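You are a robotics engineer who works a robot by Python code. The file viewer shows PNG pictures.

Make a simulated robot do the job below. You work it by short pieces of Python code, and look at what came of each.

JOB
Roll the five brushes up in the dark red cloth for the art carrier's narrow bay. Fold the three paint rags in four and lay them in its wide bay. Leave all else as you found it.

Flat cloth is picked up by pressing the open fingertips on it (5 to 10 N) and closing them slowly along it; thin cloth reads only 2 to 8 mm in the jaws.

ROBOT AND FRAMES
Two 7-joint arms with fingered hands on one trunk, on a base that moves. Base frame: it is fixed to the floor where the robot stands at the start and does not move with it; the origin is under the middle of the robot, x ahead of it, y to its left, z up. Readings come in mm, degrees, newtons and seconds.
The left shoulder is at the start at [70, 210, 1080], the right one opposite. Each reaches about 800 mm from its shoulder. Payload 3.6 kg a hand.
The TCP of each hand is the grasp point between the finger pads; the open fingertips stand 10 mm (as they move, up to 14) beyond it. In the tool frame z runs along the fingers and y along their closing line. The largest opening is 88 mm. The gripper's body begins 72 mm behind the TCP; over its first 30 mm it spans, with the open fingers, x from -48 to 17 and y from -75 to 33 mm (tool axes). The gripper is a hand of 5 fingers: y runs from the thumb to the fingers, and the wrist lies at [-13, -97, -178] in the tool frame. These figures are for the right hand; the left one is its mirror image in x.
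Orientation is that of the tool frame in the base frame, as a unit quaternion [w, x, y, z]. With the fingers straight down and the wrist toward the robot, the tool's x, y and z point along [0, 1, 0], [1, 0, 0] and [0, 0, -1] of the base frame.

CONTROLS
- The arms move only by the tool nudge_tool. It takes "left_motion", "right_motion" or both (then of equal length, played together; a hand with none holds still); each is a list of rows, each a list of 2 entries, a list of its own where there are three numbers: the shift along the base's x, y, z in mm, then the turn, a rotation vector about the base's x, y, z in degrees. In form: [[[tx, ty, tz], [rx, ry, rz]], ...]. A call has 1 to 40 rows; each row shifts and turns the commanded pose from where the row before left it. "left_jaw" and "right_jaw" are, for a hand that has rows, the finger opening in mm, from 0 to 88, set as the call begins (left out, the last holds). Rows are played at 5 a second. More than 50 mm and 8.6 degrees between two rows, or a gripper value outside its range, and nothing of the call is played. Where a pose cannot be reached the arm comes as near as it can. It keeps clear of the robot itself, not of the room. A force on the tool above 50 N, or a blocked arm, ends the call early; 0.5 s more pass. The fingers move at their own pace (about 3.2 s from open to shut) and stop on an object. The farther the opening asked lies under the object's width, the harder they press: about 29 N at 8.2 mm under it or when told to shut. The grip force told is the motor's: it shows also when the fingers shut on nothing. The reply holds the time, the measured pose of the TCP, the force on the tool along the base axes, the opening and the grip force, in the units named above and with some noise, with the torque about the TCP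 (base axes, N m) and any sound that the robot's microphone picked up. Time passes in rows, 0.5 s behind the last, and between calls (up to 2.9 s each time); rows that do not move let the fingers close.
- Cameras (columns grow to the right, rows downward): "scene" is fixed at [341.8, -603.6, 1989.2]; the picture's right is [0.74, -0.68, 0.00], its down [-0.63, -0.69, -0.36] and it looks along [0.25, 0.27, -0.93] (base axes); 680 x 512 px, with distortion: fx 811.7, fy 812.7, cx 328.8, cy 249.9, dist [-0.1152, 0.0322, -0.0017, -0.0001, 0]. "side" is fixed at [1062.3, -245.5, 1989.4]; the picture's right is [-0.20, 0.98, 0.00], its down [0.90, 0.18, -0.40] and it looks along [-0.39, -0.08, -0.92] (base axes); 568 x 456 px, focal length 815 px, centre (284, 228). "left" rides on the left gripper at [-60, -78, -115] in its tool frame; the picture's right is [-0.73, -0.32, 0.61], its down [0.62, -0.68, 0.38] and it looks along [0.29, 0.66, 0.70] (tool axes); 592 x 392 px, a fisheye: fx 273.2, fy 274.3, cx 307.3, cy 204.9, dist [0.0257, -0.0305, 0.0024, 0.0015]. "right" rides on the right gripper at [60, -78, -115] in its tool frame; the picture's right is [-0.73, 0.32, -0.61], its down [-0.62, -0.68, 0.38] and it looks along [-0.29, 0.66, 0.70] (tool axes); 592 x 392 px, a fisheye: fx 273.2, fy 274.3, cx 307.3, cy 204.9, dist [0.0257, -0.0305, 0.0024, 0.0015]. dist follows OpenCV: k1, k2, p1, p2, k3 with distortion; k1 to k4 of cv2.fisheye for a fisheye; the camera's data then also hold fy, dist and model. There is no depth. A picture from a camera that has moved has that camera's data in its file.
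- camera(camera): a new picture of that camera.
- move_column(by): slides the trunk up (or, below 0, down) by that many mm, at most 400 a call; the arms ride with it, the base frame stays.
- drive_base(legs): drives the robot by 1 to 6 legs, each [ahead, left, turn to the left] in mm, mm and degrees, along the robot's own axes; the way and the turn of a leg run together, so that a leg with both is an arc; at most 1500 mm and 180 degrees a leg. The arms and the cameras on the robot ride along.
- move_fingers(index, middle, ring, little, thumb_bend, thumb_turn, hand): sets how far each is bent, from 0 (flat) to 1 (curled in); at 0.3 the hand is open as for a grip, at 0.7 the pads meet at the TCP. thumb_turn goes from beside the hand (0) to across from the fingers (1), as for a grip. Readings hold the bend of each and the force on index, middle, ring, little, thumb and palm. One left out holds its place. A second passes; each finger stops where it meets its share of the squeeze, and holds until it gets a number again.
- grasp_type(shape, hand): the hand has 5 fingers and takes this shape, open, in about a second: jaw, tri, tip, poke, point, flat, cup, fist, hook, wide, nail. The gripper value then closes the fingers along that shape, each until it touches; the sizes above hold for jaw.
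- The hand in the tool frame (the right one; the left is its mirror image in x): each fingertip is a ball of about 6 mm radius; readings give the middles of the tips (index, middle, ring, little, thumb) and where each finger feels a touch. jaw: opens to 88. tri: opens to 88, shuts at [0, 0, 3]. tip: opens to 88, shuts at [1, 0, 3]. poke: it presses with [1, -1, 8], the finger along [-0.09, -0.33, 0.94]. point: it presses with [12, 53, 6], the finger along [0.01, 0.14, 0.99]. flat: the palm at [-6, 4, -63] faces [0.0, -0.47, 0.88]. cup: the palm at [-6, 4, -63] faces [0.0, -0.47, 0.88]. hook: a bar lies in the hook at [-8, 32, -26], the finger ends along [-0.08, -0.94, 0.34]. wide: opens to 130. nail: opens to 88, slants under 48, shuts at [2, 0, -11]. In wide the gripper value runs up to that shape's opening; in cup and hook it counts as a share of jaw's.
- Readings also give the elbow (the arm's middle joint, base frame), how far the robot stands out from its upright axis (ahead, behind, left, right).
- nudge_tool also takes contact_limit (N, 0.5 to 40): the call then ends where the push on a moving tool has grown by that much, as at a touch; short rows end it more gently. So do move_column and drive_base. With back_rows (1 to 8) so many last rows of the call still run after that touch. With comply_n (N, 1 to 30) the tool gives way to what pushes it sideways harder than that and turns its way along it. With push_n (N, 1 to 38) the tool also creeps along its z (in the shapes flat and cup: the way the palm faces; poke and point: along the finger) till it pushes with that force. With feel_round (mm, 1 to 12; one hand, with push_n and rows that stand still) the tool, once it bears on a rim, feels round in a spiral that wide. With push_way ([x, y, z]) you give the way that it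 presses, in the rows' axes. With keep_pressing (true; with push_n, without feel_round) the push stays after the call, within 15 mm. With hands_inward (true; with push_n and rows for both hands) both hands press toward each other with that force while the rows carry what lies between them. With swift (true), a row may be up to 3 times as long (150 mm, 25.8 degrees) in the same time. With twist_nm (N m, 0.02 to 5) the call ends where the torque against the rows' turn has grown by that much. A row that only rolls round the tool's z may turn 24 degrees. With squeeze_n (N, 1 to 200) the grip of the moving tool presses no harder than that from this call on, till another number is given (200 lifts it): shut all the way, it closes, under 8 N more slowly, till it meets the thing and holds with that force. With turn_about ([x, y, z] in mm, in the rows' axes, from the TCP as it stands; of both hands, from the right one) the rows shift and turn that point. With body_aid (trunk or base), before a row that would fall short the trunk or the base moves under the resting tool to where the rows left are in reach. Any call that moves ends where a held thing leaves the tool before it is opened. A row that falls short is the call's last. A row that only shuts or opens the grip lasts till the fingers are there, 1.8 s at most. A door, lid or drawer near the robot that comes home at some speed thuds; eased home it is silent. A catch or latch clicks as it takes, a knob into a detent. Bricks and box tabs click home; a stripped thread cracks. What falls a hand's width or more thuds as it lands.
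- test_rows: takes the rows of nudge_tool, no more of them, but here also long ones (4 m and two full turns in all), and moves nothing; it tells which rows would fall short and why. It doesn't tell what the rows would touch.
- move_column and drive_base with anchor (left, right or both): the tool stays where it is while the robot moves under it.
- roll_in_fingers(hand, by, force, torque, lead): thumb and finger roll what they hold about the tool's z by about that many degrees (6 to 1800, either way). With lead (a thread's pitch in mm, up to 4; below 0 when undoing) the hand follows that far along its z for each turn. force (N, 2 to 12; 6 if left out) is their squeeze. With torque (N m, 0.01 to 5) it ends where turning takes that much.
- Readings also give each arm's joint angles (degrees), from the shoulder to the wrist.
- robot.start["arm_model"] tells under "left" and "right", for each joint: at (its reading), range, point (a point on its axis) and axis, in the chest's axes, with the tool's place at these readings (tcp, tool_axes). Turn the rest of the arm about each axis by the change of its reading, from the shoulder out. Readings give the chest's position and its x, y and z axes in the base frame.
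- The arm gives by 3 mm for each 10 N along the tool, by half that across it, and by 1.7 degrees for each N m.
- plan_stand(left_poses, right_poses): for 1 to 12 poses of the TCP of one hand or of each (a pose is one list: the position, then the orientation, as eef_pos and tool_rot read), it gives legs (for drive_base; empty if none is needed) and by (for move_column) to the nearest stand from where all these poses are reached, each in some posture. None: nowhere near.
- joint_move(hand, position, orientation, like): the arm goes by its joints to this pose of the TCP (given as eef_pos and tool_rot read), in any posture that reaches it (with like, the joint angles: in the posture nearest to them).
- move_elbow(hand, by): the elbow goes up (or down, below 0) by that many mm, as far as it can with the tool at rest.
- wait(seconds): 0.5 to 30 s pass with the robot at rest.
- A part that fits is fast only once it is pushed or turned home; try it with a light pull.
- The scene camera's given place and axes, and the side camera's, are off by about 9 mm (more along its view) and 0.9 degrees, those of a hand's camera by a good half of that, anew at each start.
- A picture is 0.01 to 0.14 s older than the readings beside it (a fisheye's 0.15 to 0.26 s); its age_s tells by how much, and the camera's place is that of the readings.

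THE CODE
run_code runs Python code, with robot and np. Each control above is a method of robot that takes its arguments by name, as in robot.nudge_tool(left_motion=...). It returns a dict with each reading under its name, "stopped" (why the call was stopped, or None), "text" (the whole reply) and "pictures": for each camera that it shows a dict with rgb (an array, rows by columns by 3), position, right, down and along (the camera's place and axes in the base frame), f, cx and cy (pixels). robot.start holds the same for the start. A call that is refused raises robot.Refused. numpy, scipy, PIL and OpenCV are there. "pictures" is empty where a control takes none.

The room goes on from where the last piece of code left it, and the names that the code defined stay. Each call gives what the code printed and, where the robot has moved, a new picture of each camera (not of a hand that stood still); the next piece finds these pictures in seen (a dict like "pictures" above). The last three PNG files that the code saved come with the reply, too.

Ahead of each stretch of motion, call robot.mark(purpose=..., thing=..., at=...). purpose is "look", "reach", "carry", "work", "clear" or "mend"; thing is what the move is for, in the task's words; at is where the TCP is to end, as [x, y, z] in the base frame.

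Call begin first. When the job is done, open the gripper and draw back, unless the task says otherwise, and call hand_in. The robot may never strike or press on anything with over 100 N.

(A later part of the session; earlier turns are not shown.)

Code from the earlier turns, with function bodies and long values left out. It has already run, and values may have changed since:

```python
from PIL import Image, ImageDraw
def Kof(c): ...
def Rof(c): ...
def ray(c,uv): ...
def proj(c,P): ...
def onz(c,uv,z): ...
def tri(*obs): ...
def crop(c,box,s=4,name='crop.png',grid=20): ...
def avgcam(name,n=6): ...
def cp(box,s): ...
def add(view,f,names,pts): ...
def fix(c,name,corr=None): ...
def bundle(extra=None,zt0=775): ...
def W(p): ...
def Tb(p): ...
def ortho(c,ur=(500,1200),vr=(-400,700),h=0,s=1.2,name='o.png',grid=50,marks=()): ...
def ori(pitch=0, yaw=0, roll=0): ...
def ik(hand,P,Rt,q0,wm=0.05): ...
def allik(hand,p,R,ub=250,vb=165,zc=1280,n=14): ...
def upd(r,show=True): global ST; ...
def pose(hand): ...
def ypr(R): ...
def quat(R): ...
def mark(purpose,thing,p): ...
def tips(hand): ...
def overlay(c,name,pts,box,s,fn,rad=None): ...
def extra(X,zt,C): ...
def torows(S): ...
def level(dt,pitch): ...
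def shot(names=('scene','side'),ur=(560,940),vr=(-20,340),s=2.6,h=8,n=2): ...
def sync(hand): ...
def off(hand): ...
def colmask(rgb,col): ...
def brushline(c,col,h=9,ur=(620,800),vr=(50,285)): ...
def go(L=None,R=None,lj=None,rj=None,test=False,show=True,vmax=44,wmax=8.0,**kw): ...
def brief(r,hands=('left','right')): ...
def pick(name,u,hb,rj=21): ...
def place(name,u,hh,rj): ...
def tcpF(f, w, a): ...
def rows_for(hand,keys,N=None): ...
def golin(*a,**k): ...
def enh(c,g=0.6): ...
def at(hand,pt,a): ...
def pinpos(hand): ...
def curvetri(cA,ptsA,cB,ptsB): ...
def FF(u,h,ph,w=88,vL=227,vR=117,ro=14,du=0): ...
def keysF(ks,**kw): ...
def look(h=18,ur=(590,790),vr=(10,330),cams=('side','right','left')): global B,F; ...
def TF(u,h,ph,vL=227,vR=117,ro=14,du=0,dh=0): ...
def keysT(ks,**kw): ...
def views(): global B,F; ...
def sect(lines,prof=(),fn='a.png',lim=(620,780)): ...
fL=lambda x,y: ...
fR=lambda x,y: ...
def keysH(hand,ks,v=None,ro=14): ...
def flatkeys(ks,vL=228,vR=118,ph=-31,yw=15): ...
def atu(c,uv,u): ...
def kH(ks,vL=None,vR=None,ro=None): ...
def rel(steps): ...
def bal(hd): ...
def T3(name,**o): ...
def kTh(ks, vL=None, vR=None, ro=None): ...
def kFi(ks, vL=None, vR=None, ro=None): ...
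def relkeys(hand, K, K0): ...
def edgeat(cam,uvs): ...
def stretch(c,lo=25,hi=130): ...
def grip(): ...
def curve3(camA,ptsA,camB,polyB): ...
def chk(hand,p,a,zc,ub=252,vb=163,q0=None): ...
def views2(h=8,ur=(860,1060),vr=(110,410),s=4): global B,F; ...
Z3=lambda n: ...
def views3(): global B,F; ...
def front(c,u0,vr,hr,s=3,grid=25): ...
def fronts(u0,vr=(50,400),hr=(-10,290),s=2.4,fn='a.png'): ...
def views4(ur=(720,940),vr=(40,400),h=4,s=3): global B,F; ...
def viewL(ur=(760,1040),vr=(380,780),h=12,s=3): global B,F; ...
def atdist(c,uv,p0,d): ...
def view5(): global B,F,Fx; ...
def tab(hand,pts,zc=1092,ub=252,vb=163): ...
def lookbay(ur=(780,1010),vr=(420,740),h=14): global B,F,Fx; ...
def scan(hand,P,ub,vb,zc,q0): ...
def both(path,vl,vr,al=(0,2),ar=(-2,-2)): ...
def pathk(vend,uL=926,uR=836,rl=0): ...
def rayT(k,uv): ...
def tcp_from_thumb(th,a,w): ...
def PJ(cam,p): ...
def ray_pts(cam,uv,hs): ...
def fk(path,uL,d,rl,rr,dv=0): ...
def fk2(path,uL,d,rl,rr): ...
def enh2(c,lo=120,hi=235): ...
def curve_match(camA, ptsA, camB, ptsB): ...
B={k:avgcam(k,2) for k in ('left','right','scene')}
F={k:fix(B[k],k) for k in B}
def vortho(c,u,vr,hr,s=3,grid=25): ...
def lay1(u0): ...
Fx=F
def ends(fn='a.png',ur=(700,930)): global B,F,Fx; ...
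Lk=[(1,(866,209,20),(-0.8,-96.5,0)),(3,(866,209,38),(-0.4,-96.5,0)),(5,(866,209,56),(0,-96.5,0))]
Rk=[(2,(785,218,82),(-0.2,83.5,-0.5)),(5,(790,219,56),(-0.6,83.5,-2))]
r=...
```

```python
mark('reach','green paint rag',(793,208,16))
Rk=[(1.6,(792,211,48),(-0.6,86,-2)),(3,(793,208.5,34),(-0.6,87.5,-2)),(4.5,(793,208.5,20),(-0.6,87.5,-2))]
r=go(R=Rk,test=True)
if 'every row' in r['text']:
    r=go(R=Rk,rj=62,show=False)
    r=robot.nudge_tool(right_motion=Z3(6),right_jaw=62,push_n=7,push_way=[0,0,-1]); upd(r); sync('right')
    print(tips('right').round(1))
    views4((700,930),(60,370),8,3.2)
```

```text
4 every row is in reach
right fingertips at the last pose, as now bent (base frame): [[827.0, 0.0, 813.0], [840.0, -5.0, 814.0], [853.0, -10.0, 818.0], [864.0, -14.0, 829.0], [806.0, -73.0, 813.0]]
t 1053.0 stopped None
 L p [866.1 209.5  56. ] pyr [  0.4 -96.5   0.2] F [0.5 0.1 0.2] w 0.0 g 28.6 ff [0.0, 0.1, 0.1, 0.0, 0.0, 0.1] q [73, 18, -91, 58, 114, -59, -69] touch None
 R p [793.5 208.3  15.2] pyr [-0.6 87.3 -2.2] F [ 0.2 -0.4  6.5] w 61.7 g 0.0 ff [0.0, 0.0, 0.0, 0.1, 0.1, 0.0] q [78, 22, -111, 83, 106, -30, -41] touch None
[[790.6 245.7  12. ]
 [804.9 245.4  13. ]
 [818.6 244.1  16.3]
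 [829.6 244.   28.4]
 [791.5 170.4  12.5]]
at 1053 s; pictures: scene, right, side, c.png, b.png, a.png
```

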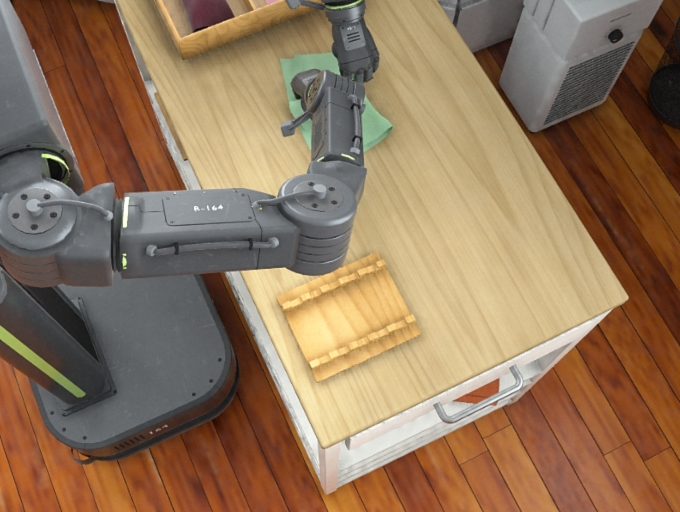

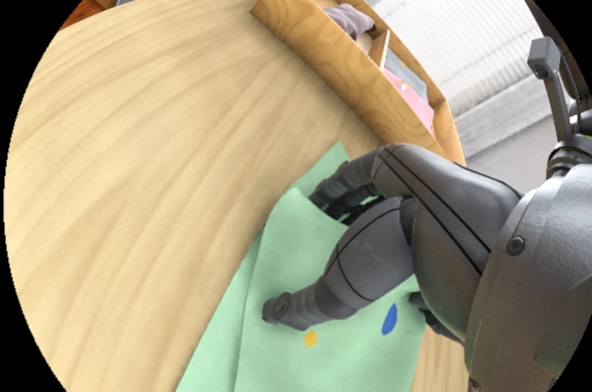

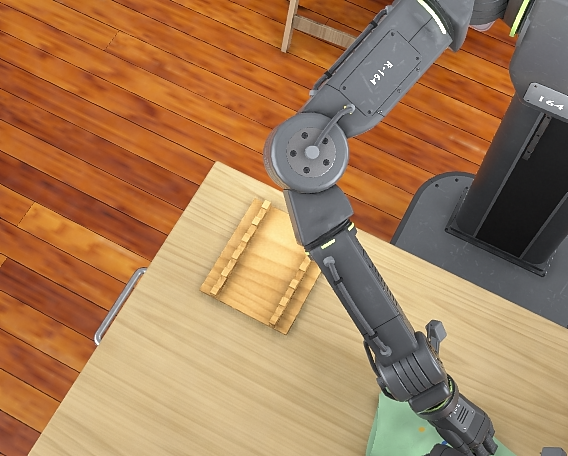

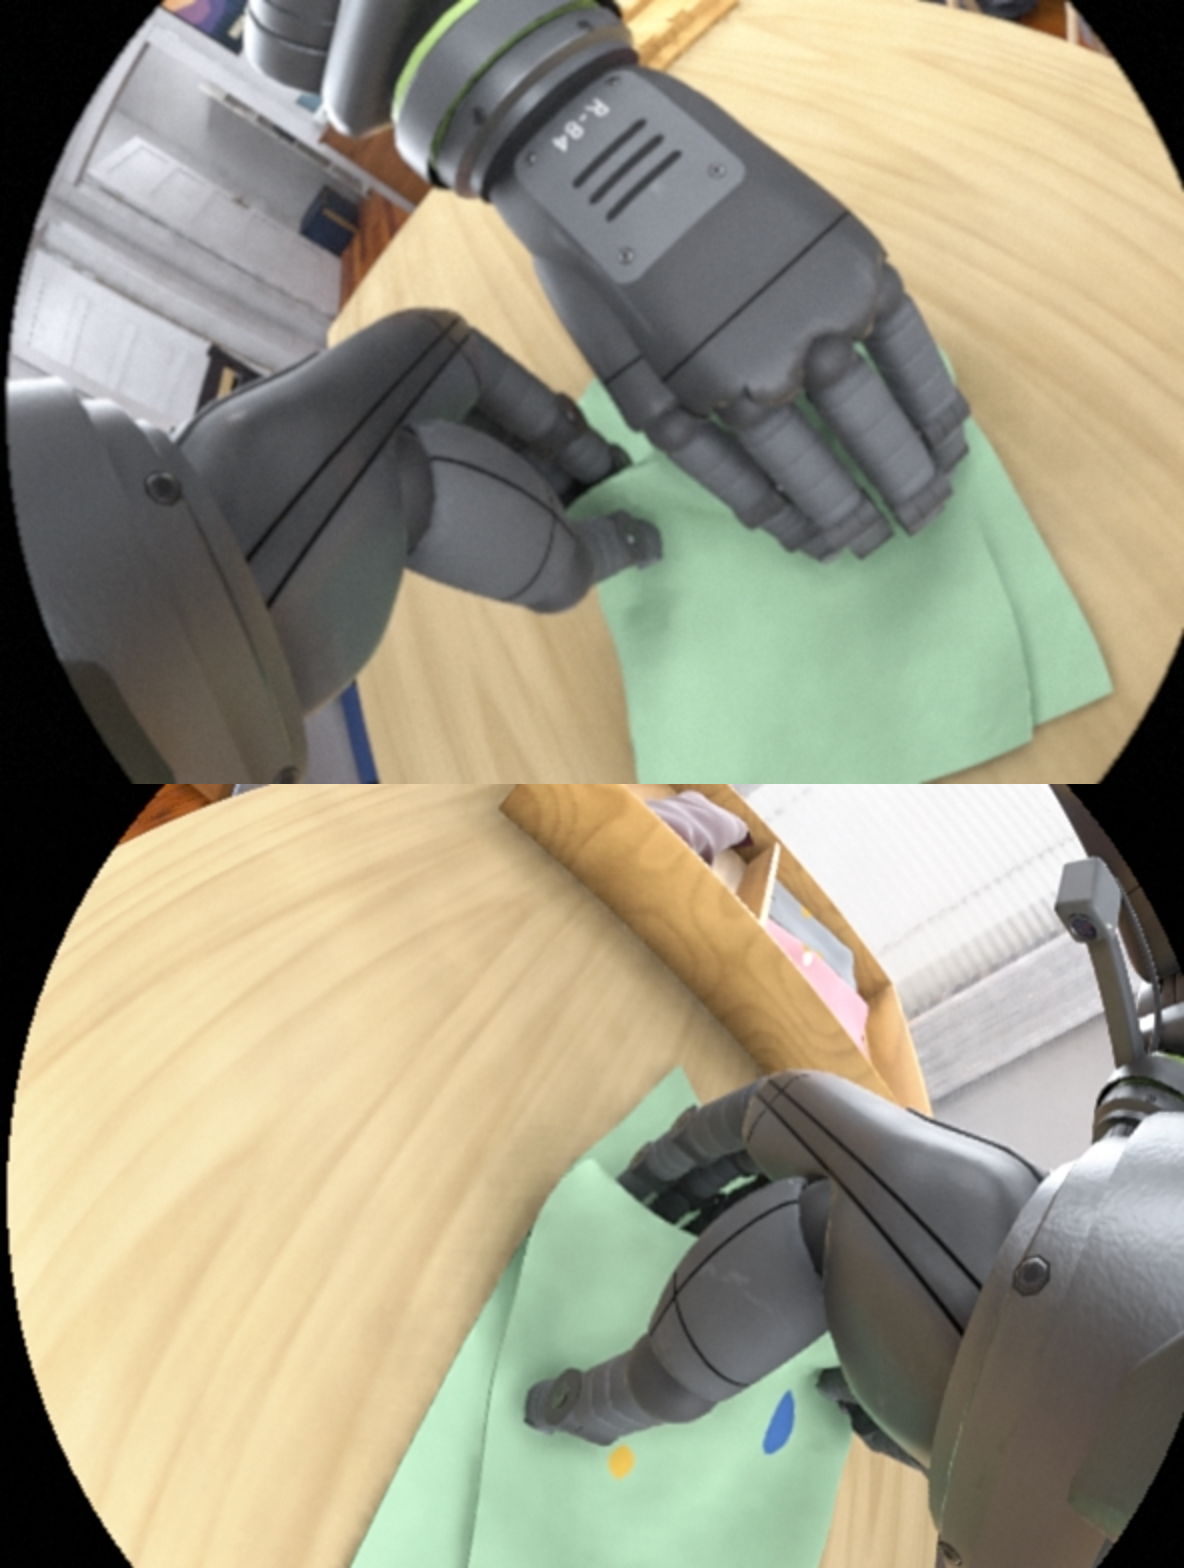

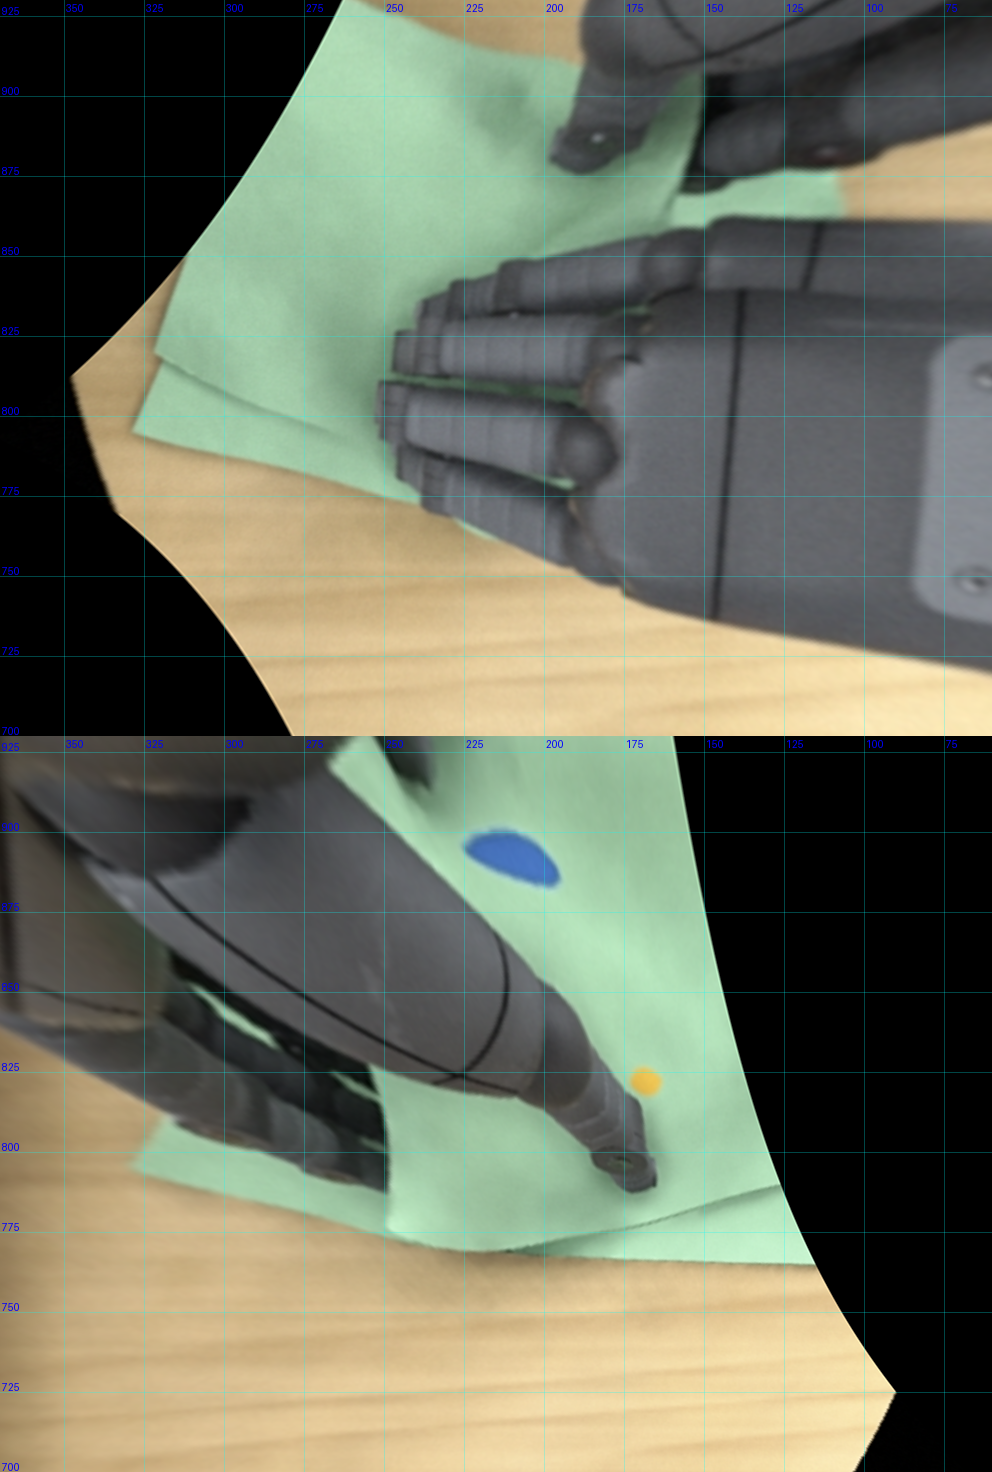

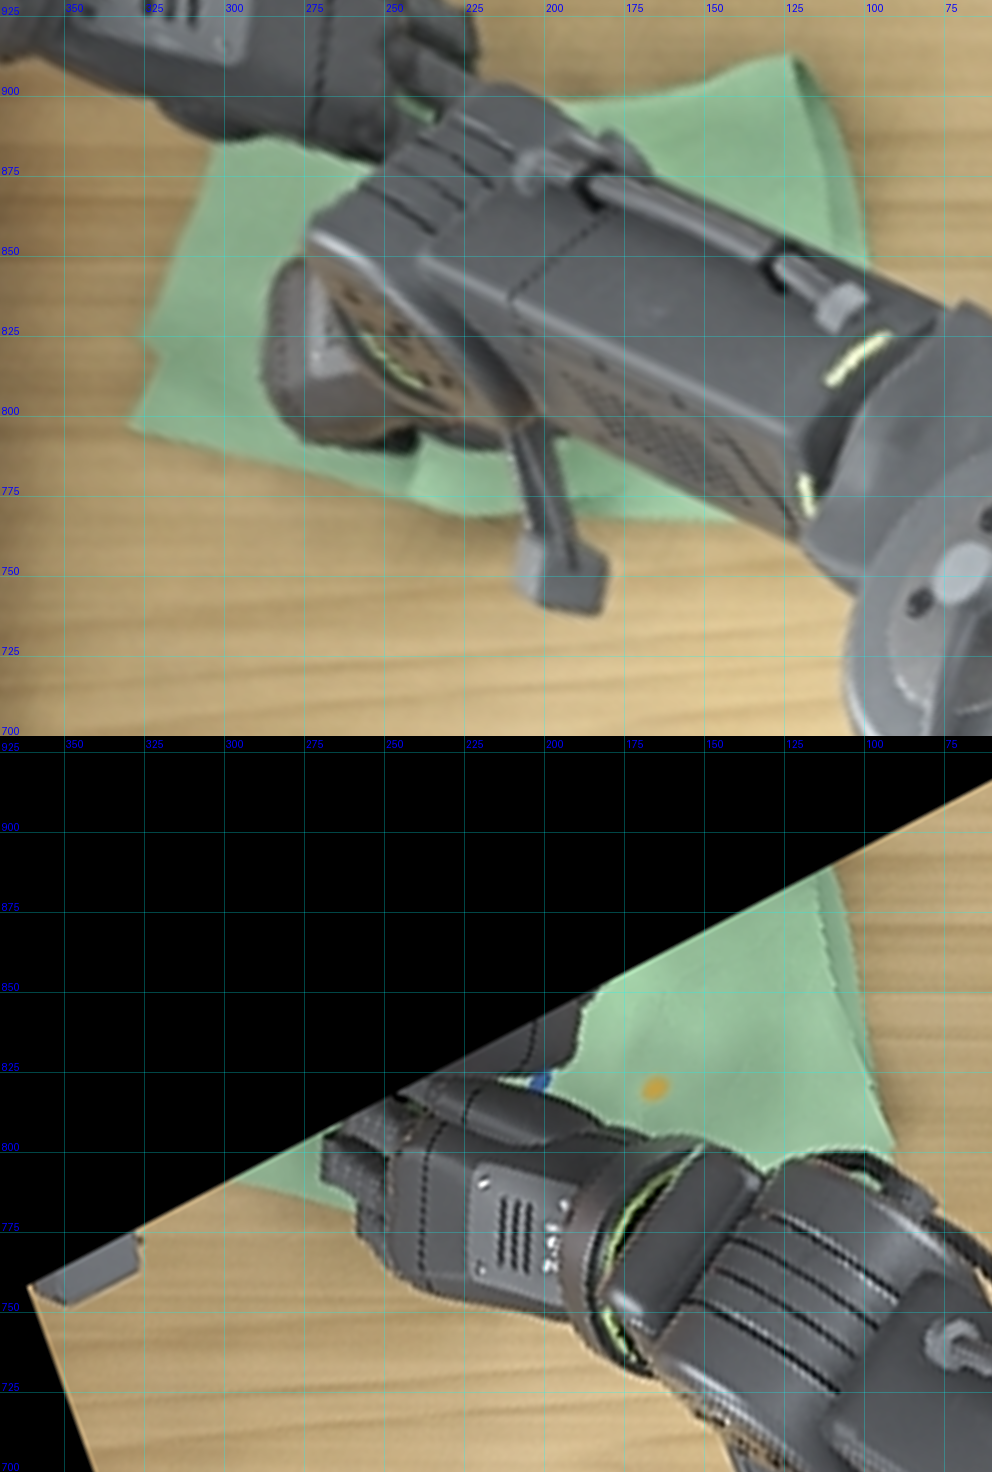

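```python
mark('work','green paint rag',(793,208,16))
r=robot.nudge_tool(right_motion=Z3(7),right_jaw=8,push_n=7,push_way=[0,0,-1]); upd(r); sync('right')
print(tips('right').round(1))
views4((700,930),(60,370),8,3.2)
```

```text
t 1055.8 stopped None
 L p [865.9 209.6  56.1] pyr [  0.3 -96.5   0.2] F [ 0.  -1.4  0.3] w 0.0 g 28.8 ff [0.1, 0.0, 0.0, 0.1, 0.1, 0.1] q [73, 18, -91, 58, 114, -59, -69] touch None
 R p [793.3 209.8  16.1] pyr [-0.7 87.4 -2.2] F [1.8 2.  8.6] w 4.1 g 1.0 ff [0.0, 0.1, 0.0, 0.0, 0.0, 0.0] q [78, 22, -110, 83, 106, -30, -41] touch None
[[788.9 215.7  12.7]
 [803.3 213.3  13.7]
 [817.4 209.9  15.7]
 [829.5 210.3  27.2]
 [793.2 198.   14.2]]
at 1056 s; pictures: scene, right, side, c.png, b.png, a.png
```

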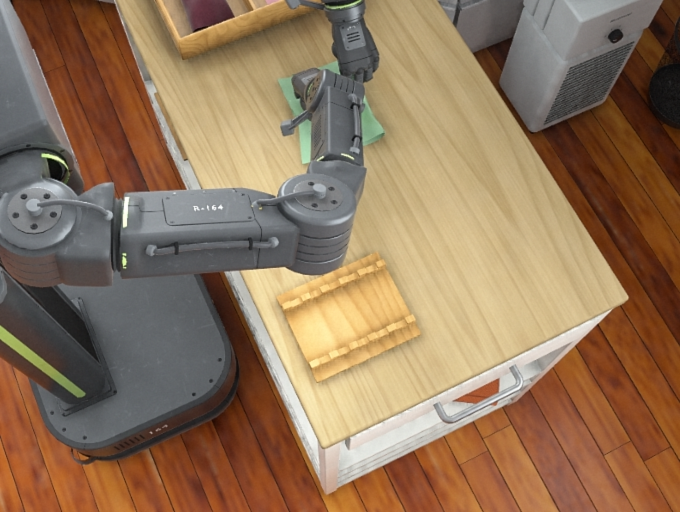

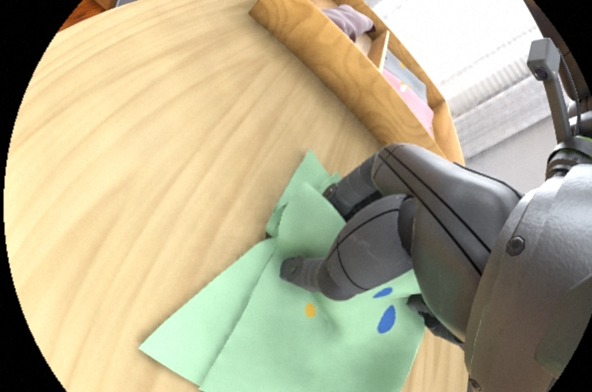

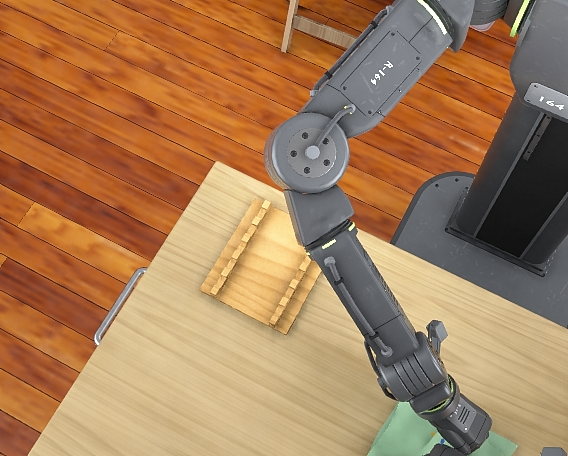

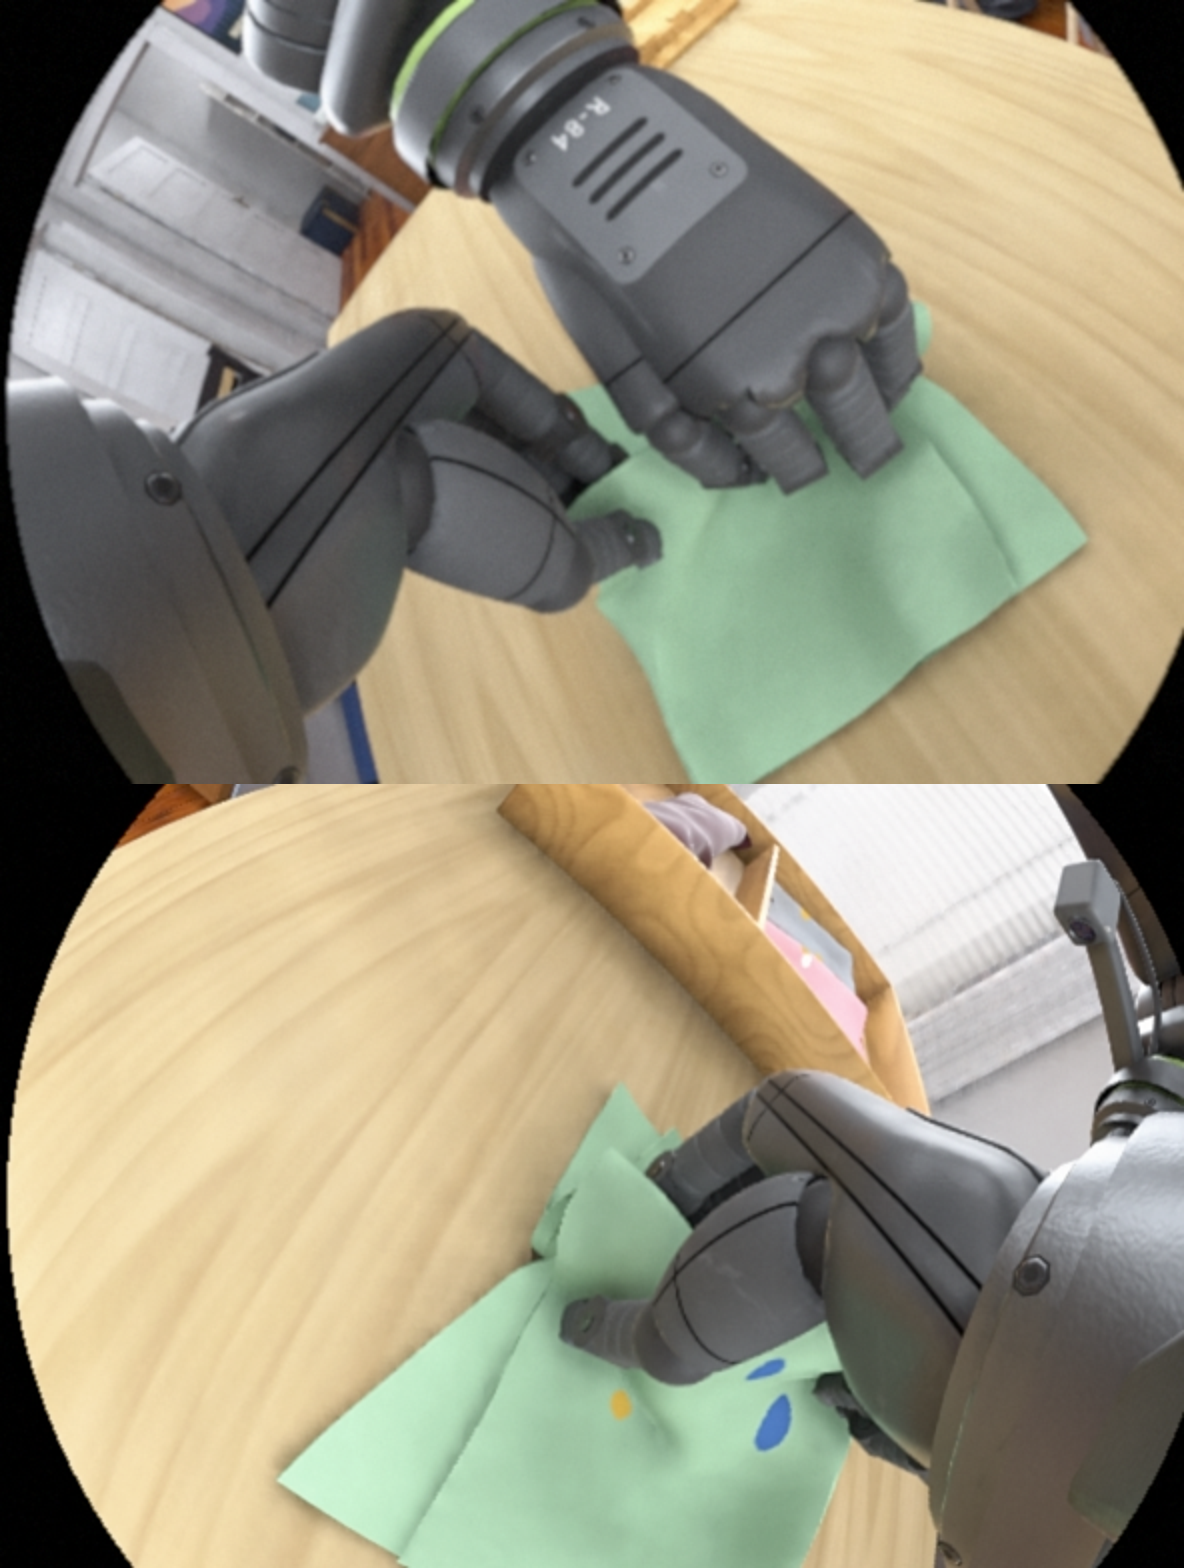

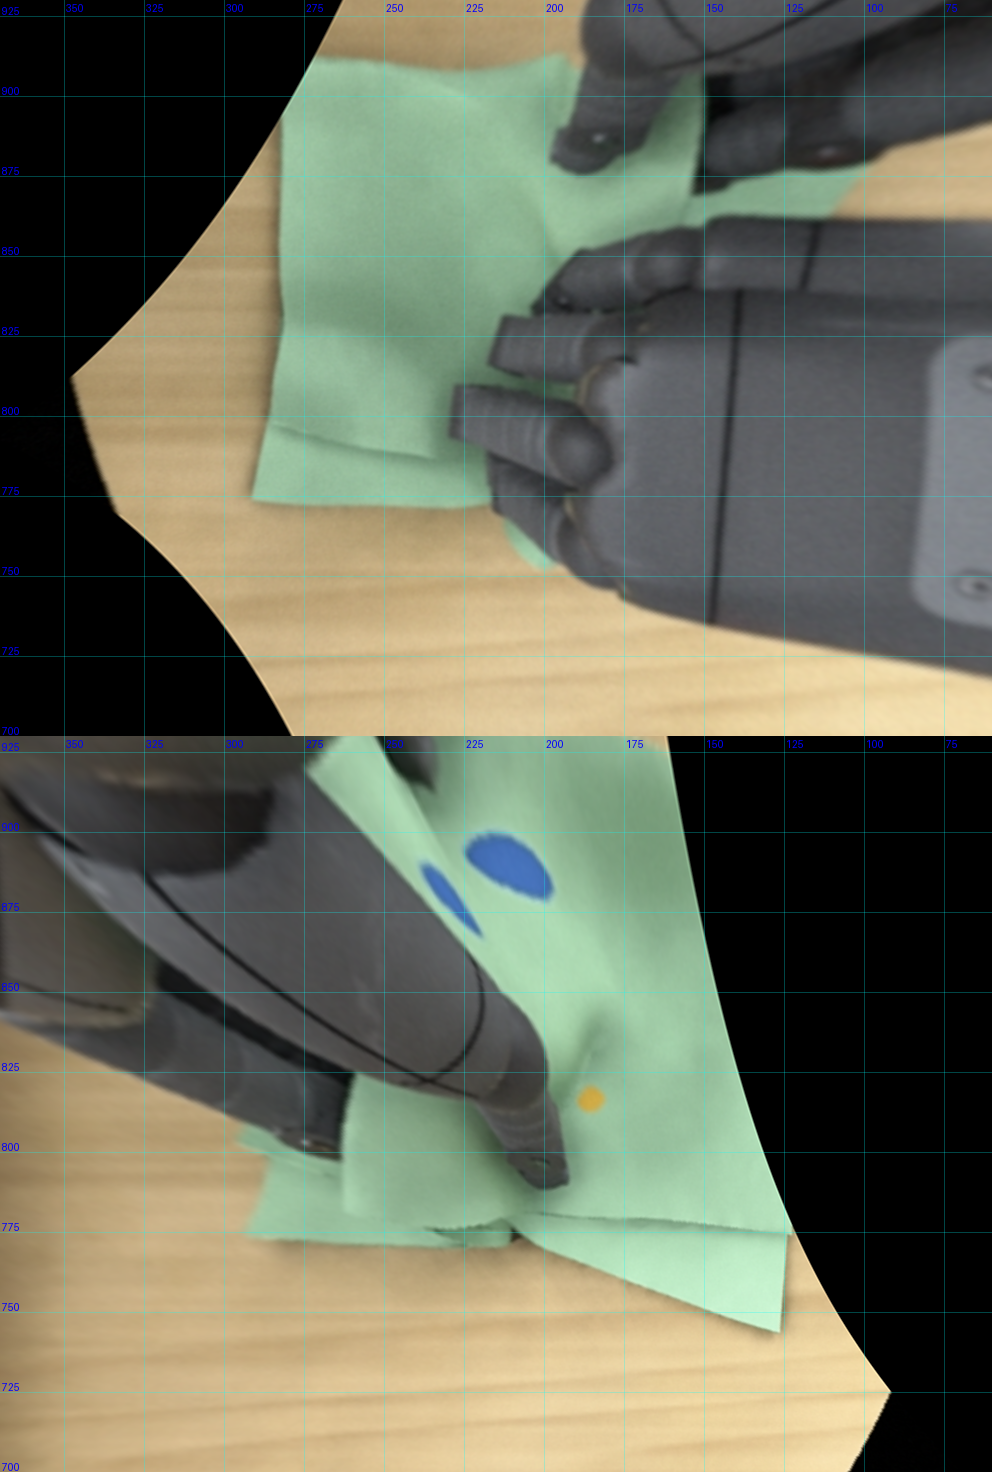

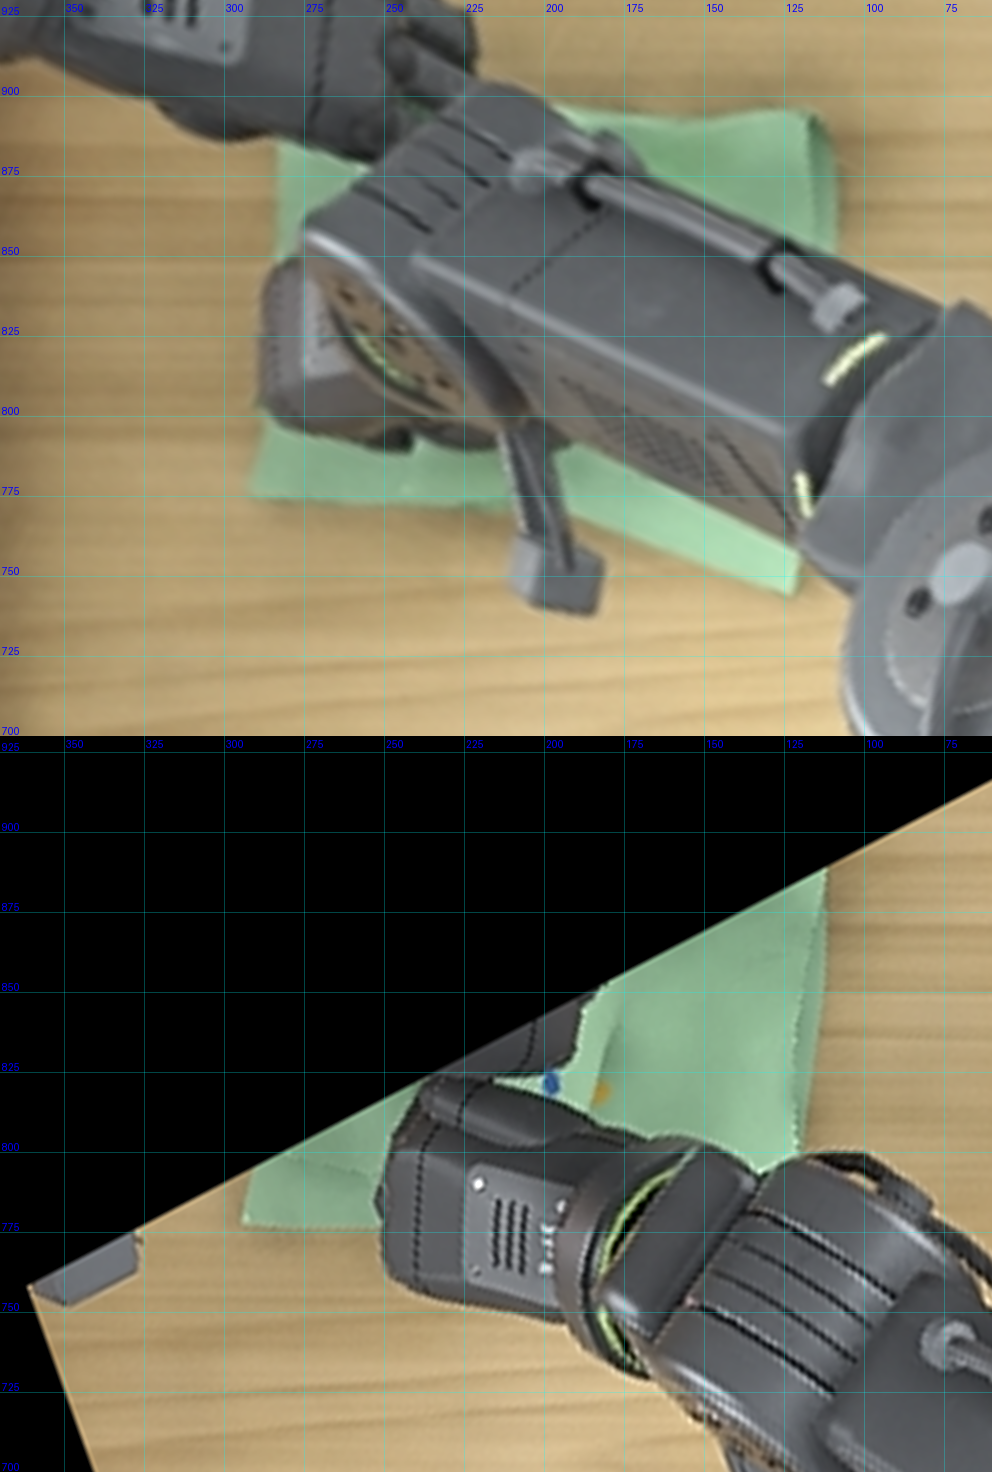

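```python
mark('work','green paint rag',(793,209,118))
r=robot.nudge_tool(right_motion=rel([(0,0,0.8),(0,0,0.8)])+Z3(3),right_jaw=0); upd(r); sync('right')
Lk=[(1,(866,209.5,58),(0,-96,0)),(3,(867,209.5,76),(0,-94,1)),(6,(868,209.5,118),(0,-91.5,2)),(9,(868,209.5,150),(0,-90,2))]
Rk=[(1,(793.3,209.5,22),(-0.6,87.5,-2)),(3,(793.3,209.2,44),(0,88,-2)),(6,(793,209,88),(0,89,-2)),(9,(793,209,120),(0,90,-2))]
r=go(L=Lk,R=Rk,test=True)
if 'every row' in r['text']:
    r=go(L=Lk,R=Rk,lj=0,rj=0)
    views3()
    crop(B['side'],(360,330,568,456),6,'b.png',10)
```

```text
t 1057.3 stopped None
 L p [866.2 209.1  56.1] pyr [  0.3 -96.5   0.2] F [ 0.1 -1.9  0.3] w 0.0 g 28.9 ff [0.1, 0.1, 0.1, 0.0, 0.0, 0.0] q [73, 18, -91, 59, 114, -58, -69] touch None
 R p [793.4 209.1  16.3] pyr [-0.6 87.5 -2.2] F [2.4 0.1 4.6] w 0.0 g 28.9 ff [0.0, 0.0, 0.0, 0.0, 0.1, 0.0] q [78, 22, -110, 83, 106, -30, -41] touch None
9 every row is in reach
left fingertips at the last pose, as now bent (base frame): [[885.0, -62.0, 942.0], [900.0, -65.0, 944.0], [915.0, -64.0, 947.0], [926.0, -68.0, 958.0], [893.0, -51.0, 944.0]]
right fingertips at the last pose, as now bent (base frame): [[815.0, -31.0, 912.0], [829.0, -37.0, 912.0], [841.0, -43.0, 916.0], [853.0, -45.0, 927.0], [814.0, -46.0, 914.0]]
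t 1059.6 stopped None
 L p [868.6 209.5 150.3] pyr [  0.3 -90.    2.2] F [ 0.4 -1.   0.3] w 0.0 g 29.3 ff [0.0, 0.0, 0.0, 0.0, 0.0, 0.0] q [83, 25, -90, 73, 111, -58, -51] touch None
 R p [792.4 208.  120.1] pyr [-0.1 89.9 -1.8] F [ 1.2 -0.4 -1.3] w 0.0 g 29.2 ff [0.0, 0.0, 0.1, 0.1, 0.0, 0.0] q [90, 26, -107, 92, 109, -40, -36] touch None
at 1060 s; pictures: scene, right, left, side, c.png, a.png, b.png
```

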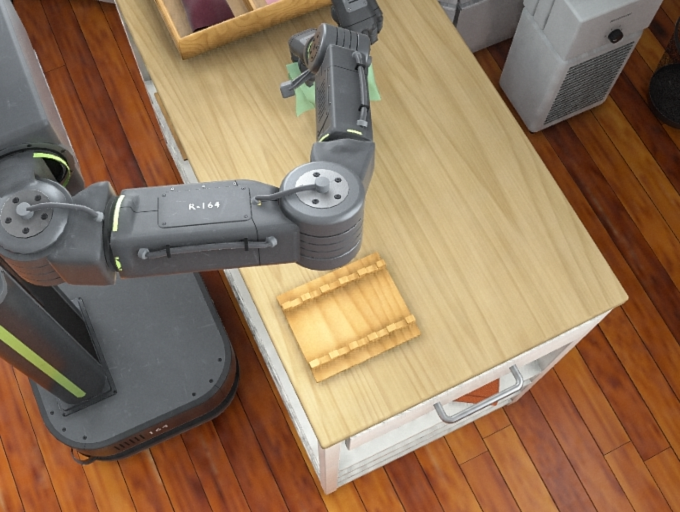

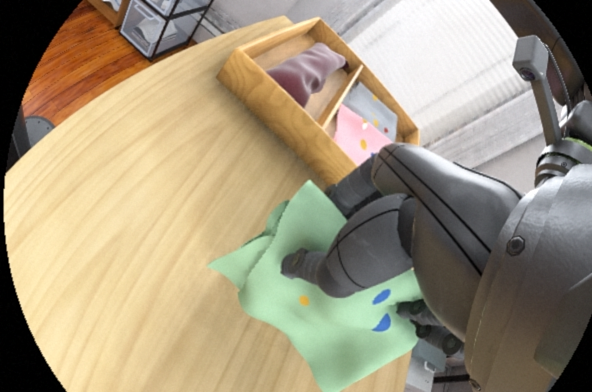

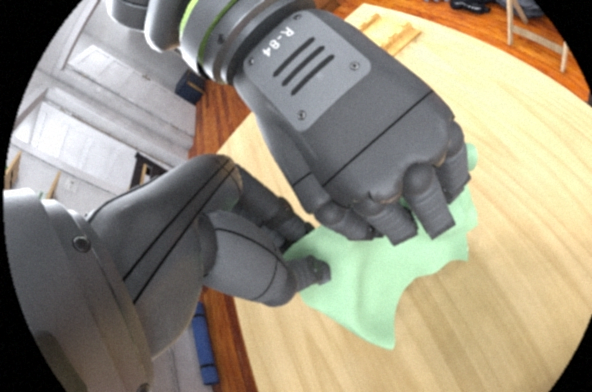

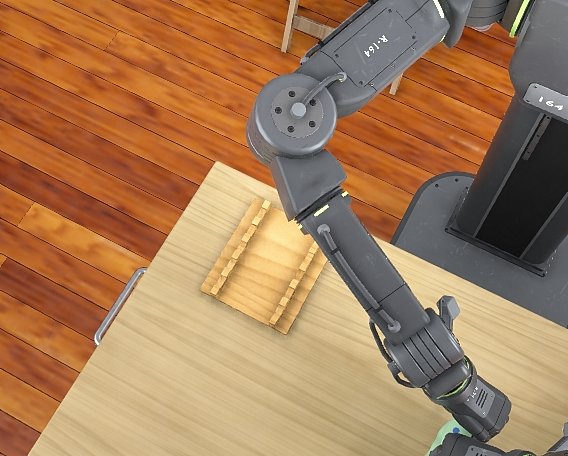

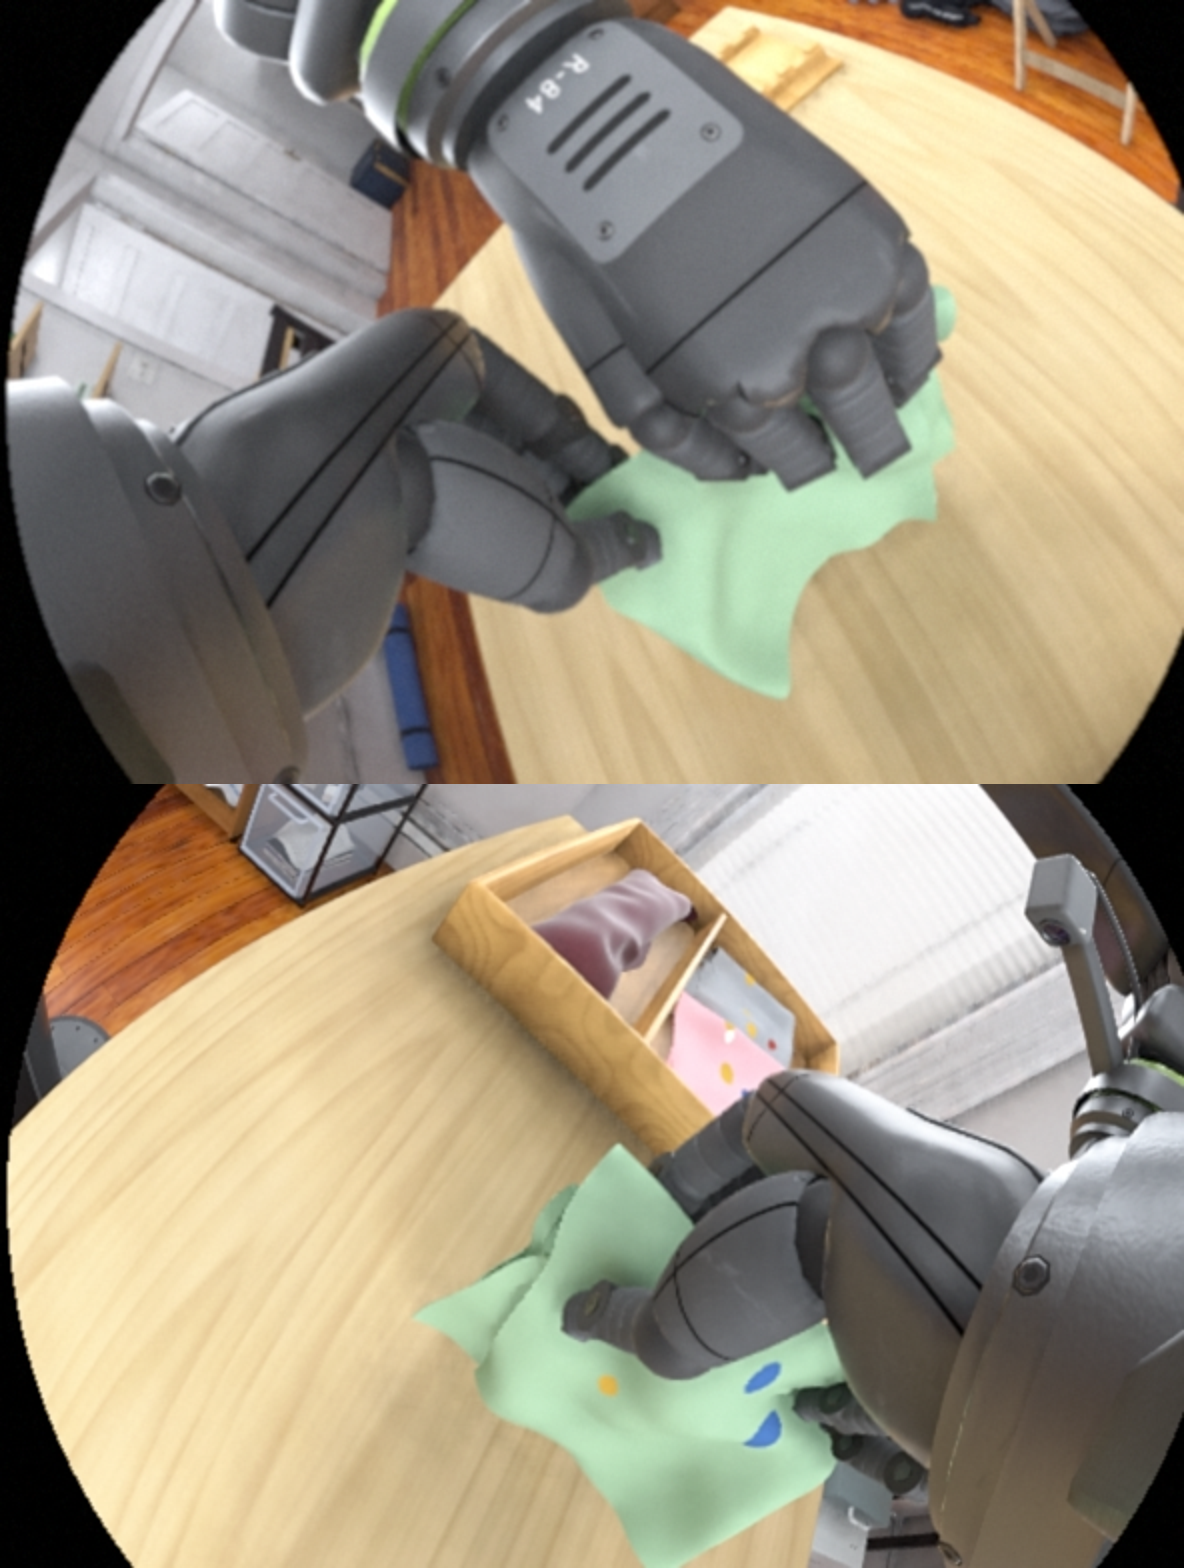

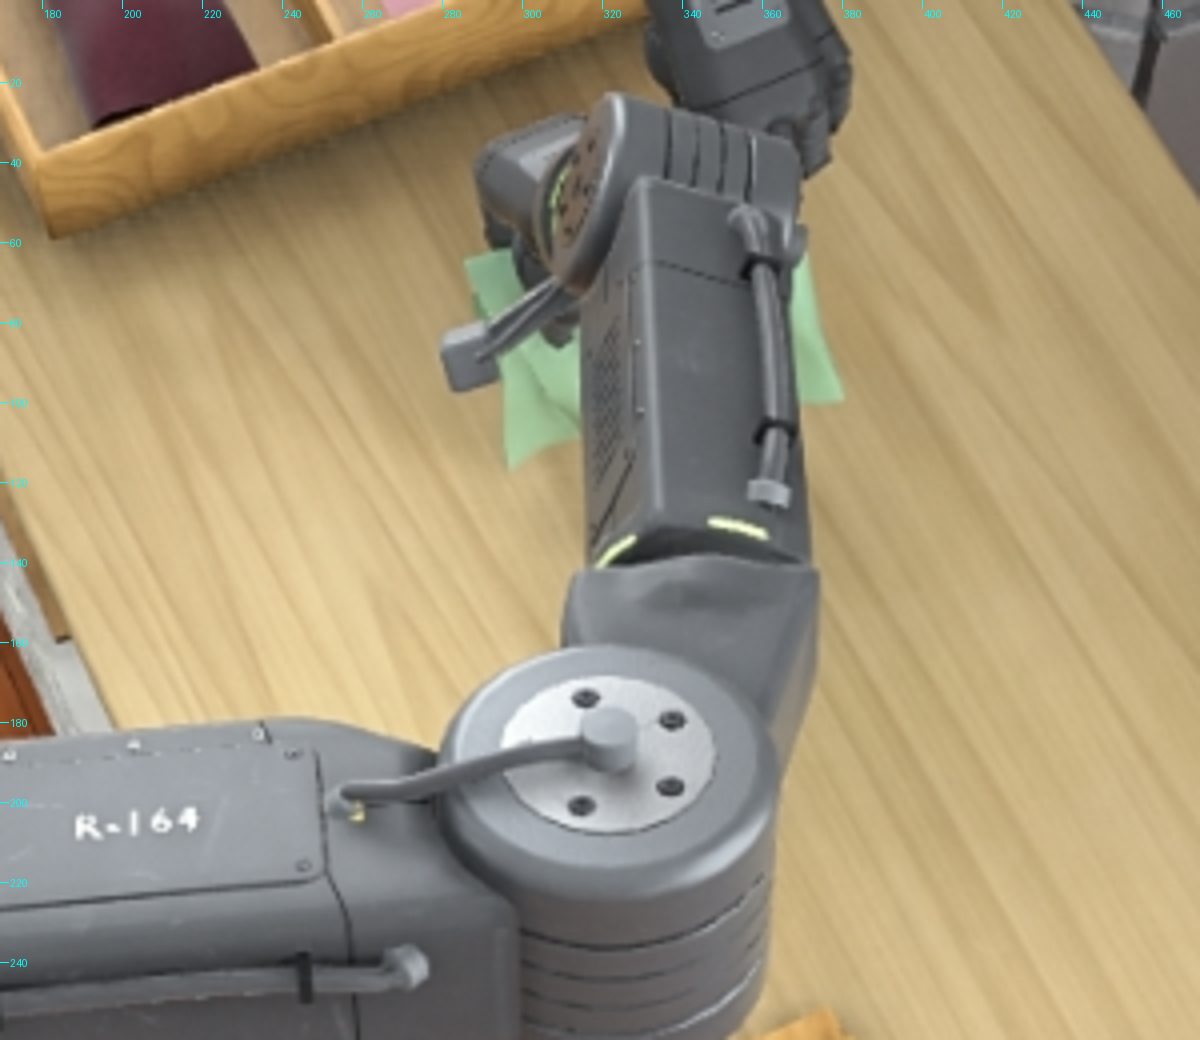

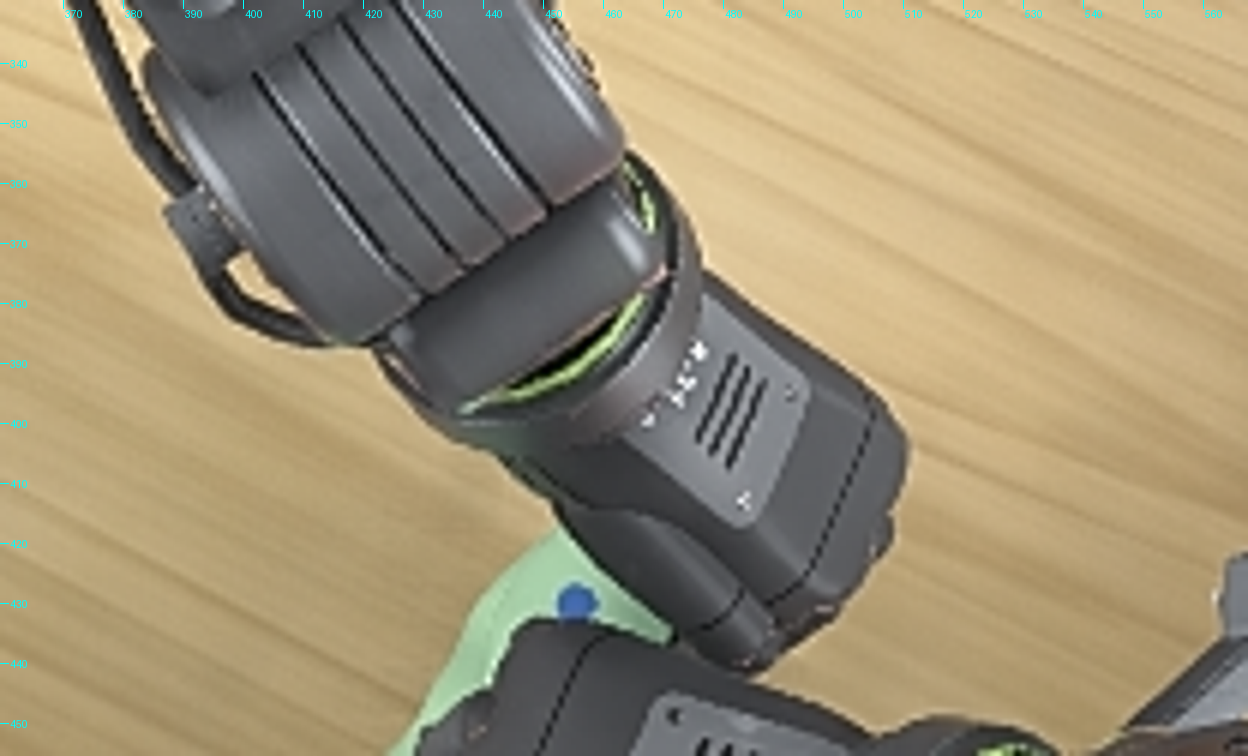

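```python
Fx=F
T3('right bottom corner',scene=(297,116.5),right=(208.5,266))
T3('loop top near end',scene=(286,64.5),right=(308,181))
T3('right crease corner',scene=(380,99),right=(328,394))
print('right crease corner ray',ray_pts('scene',(380,99),[30,45,60,75,90]).tolist())
print('left crease corner',ray_pts('left',(392,349),[30,45,60,75,90,105]).tolist())
print('left near corner',ray_pts('left',(467,260),[20,30,45,60,75]).tolist())
print('left near corner2',ray_pts('left',(437,272),[20,30,45,60,75]).tolist())
print('left edge mid',ray_pts('left',(410,282),[20,30,45,60,75]).tolist())
print('right edge mid',ray_pts('right',(283,331),[20,30,45,60,75]).tolist())
print('right top corner',ray_pts('right',(240,292),[20,30,45,60,75]).tolist())
crop(enh2(B['left'],120,255),(270,130,500,360),5,'c.png',20)
crop(enh2(B['right'],120,255),(190,160,440,392),5,'b.png',20)
```

```text
right bottom corner [774.2 214.1   0.1] [0.1, 0.1]
loop top near end [763.5 221.  149.8] [1.1, 1.1]
right crease corner [898.3 151.1  61.2] [0.7, 0.7]
right crease corner ray [[909.0, 167.0, 30.0], [903.0, 159.0, 45.0], [898.0, 151.0, 60.0], [893.0, 143.0, 75.0], [888.0, 134.0, 90.0]]
left crease corner [[895.0, 256.0, 30.0], [889.0, 258.0, 45.0], [883.0, 260.0, 60.0], [877.0, 262.0, 75.0], [871.0, 263.0, 90.0], [865.0, 265.0, 105.0]]
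left near corner [[799.0, 227.0, 20.0], [799.0, 229.0, 30.0], [799.0, 233.0, 45.0], [799.0, 236.0, 60.0], [799.0, 240.0, 75.0]]
left near corner2 [[827.0, 218.0, 20.0], [826.0, 221.0, 30.0], [824.0, 225.0, 45.0], [822.0, 229.0, 60.0], [821.0, 233.0, 75.0]]
left edge mid [[853.0, 210.0, 20.0], [850.0, 213.0, 30.0], [847.0, 218.0, 45.0], [844.0, 222.0, 60.0], [841.0, 227.0, 75.0]]
right edge mid [[860.0, 195.0, 20.0], [854.0, 192.0, 30.0], [845.0, 187.0, 45.0], [836.0, 182.0, 60.0], [826.0, 178.0, 75.0]]
right top corner [[805.0, 204.0, 20.0], [802.0, 201.0, 30.0], [796.0, 195.0, 45.0], [791.0, 190.0, 60.0], [786.0, 184.0, 75.0]]
at 1060 s; pictures: c.png, b.png
```

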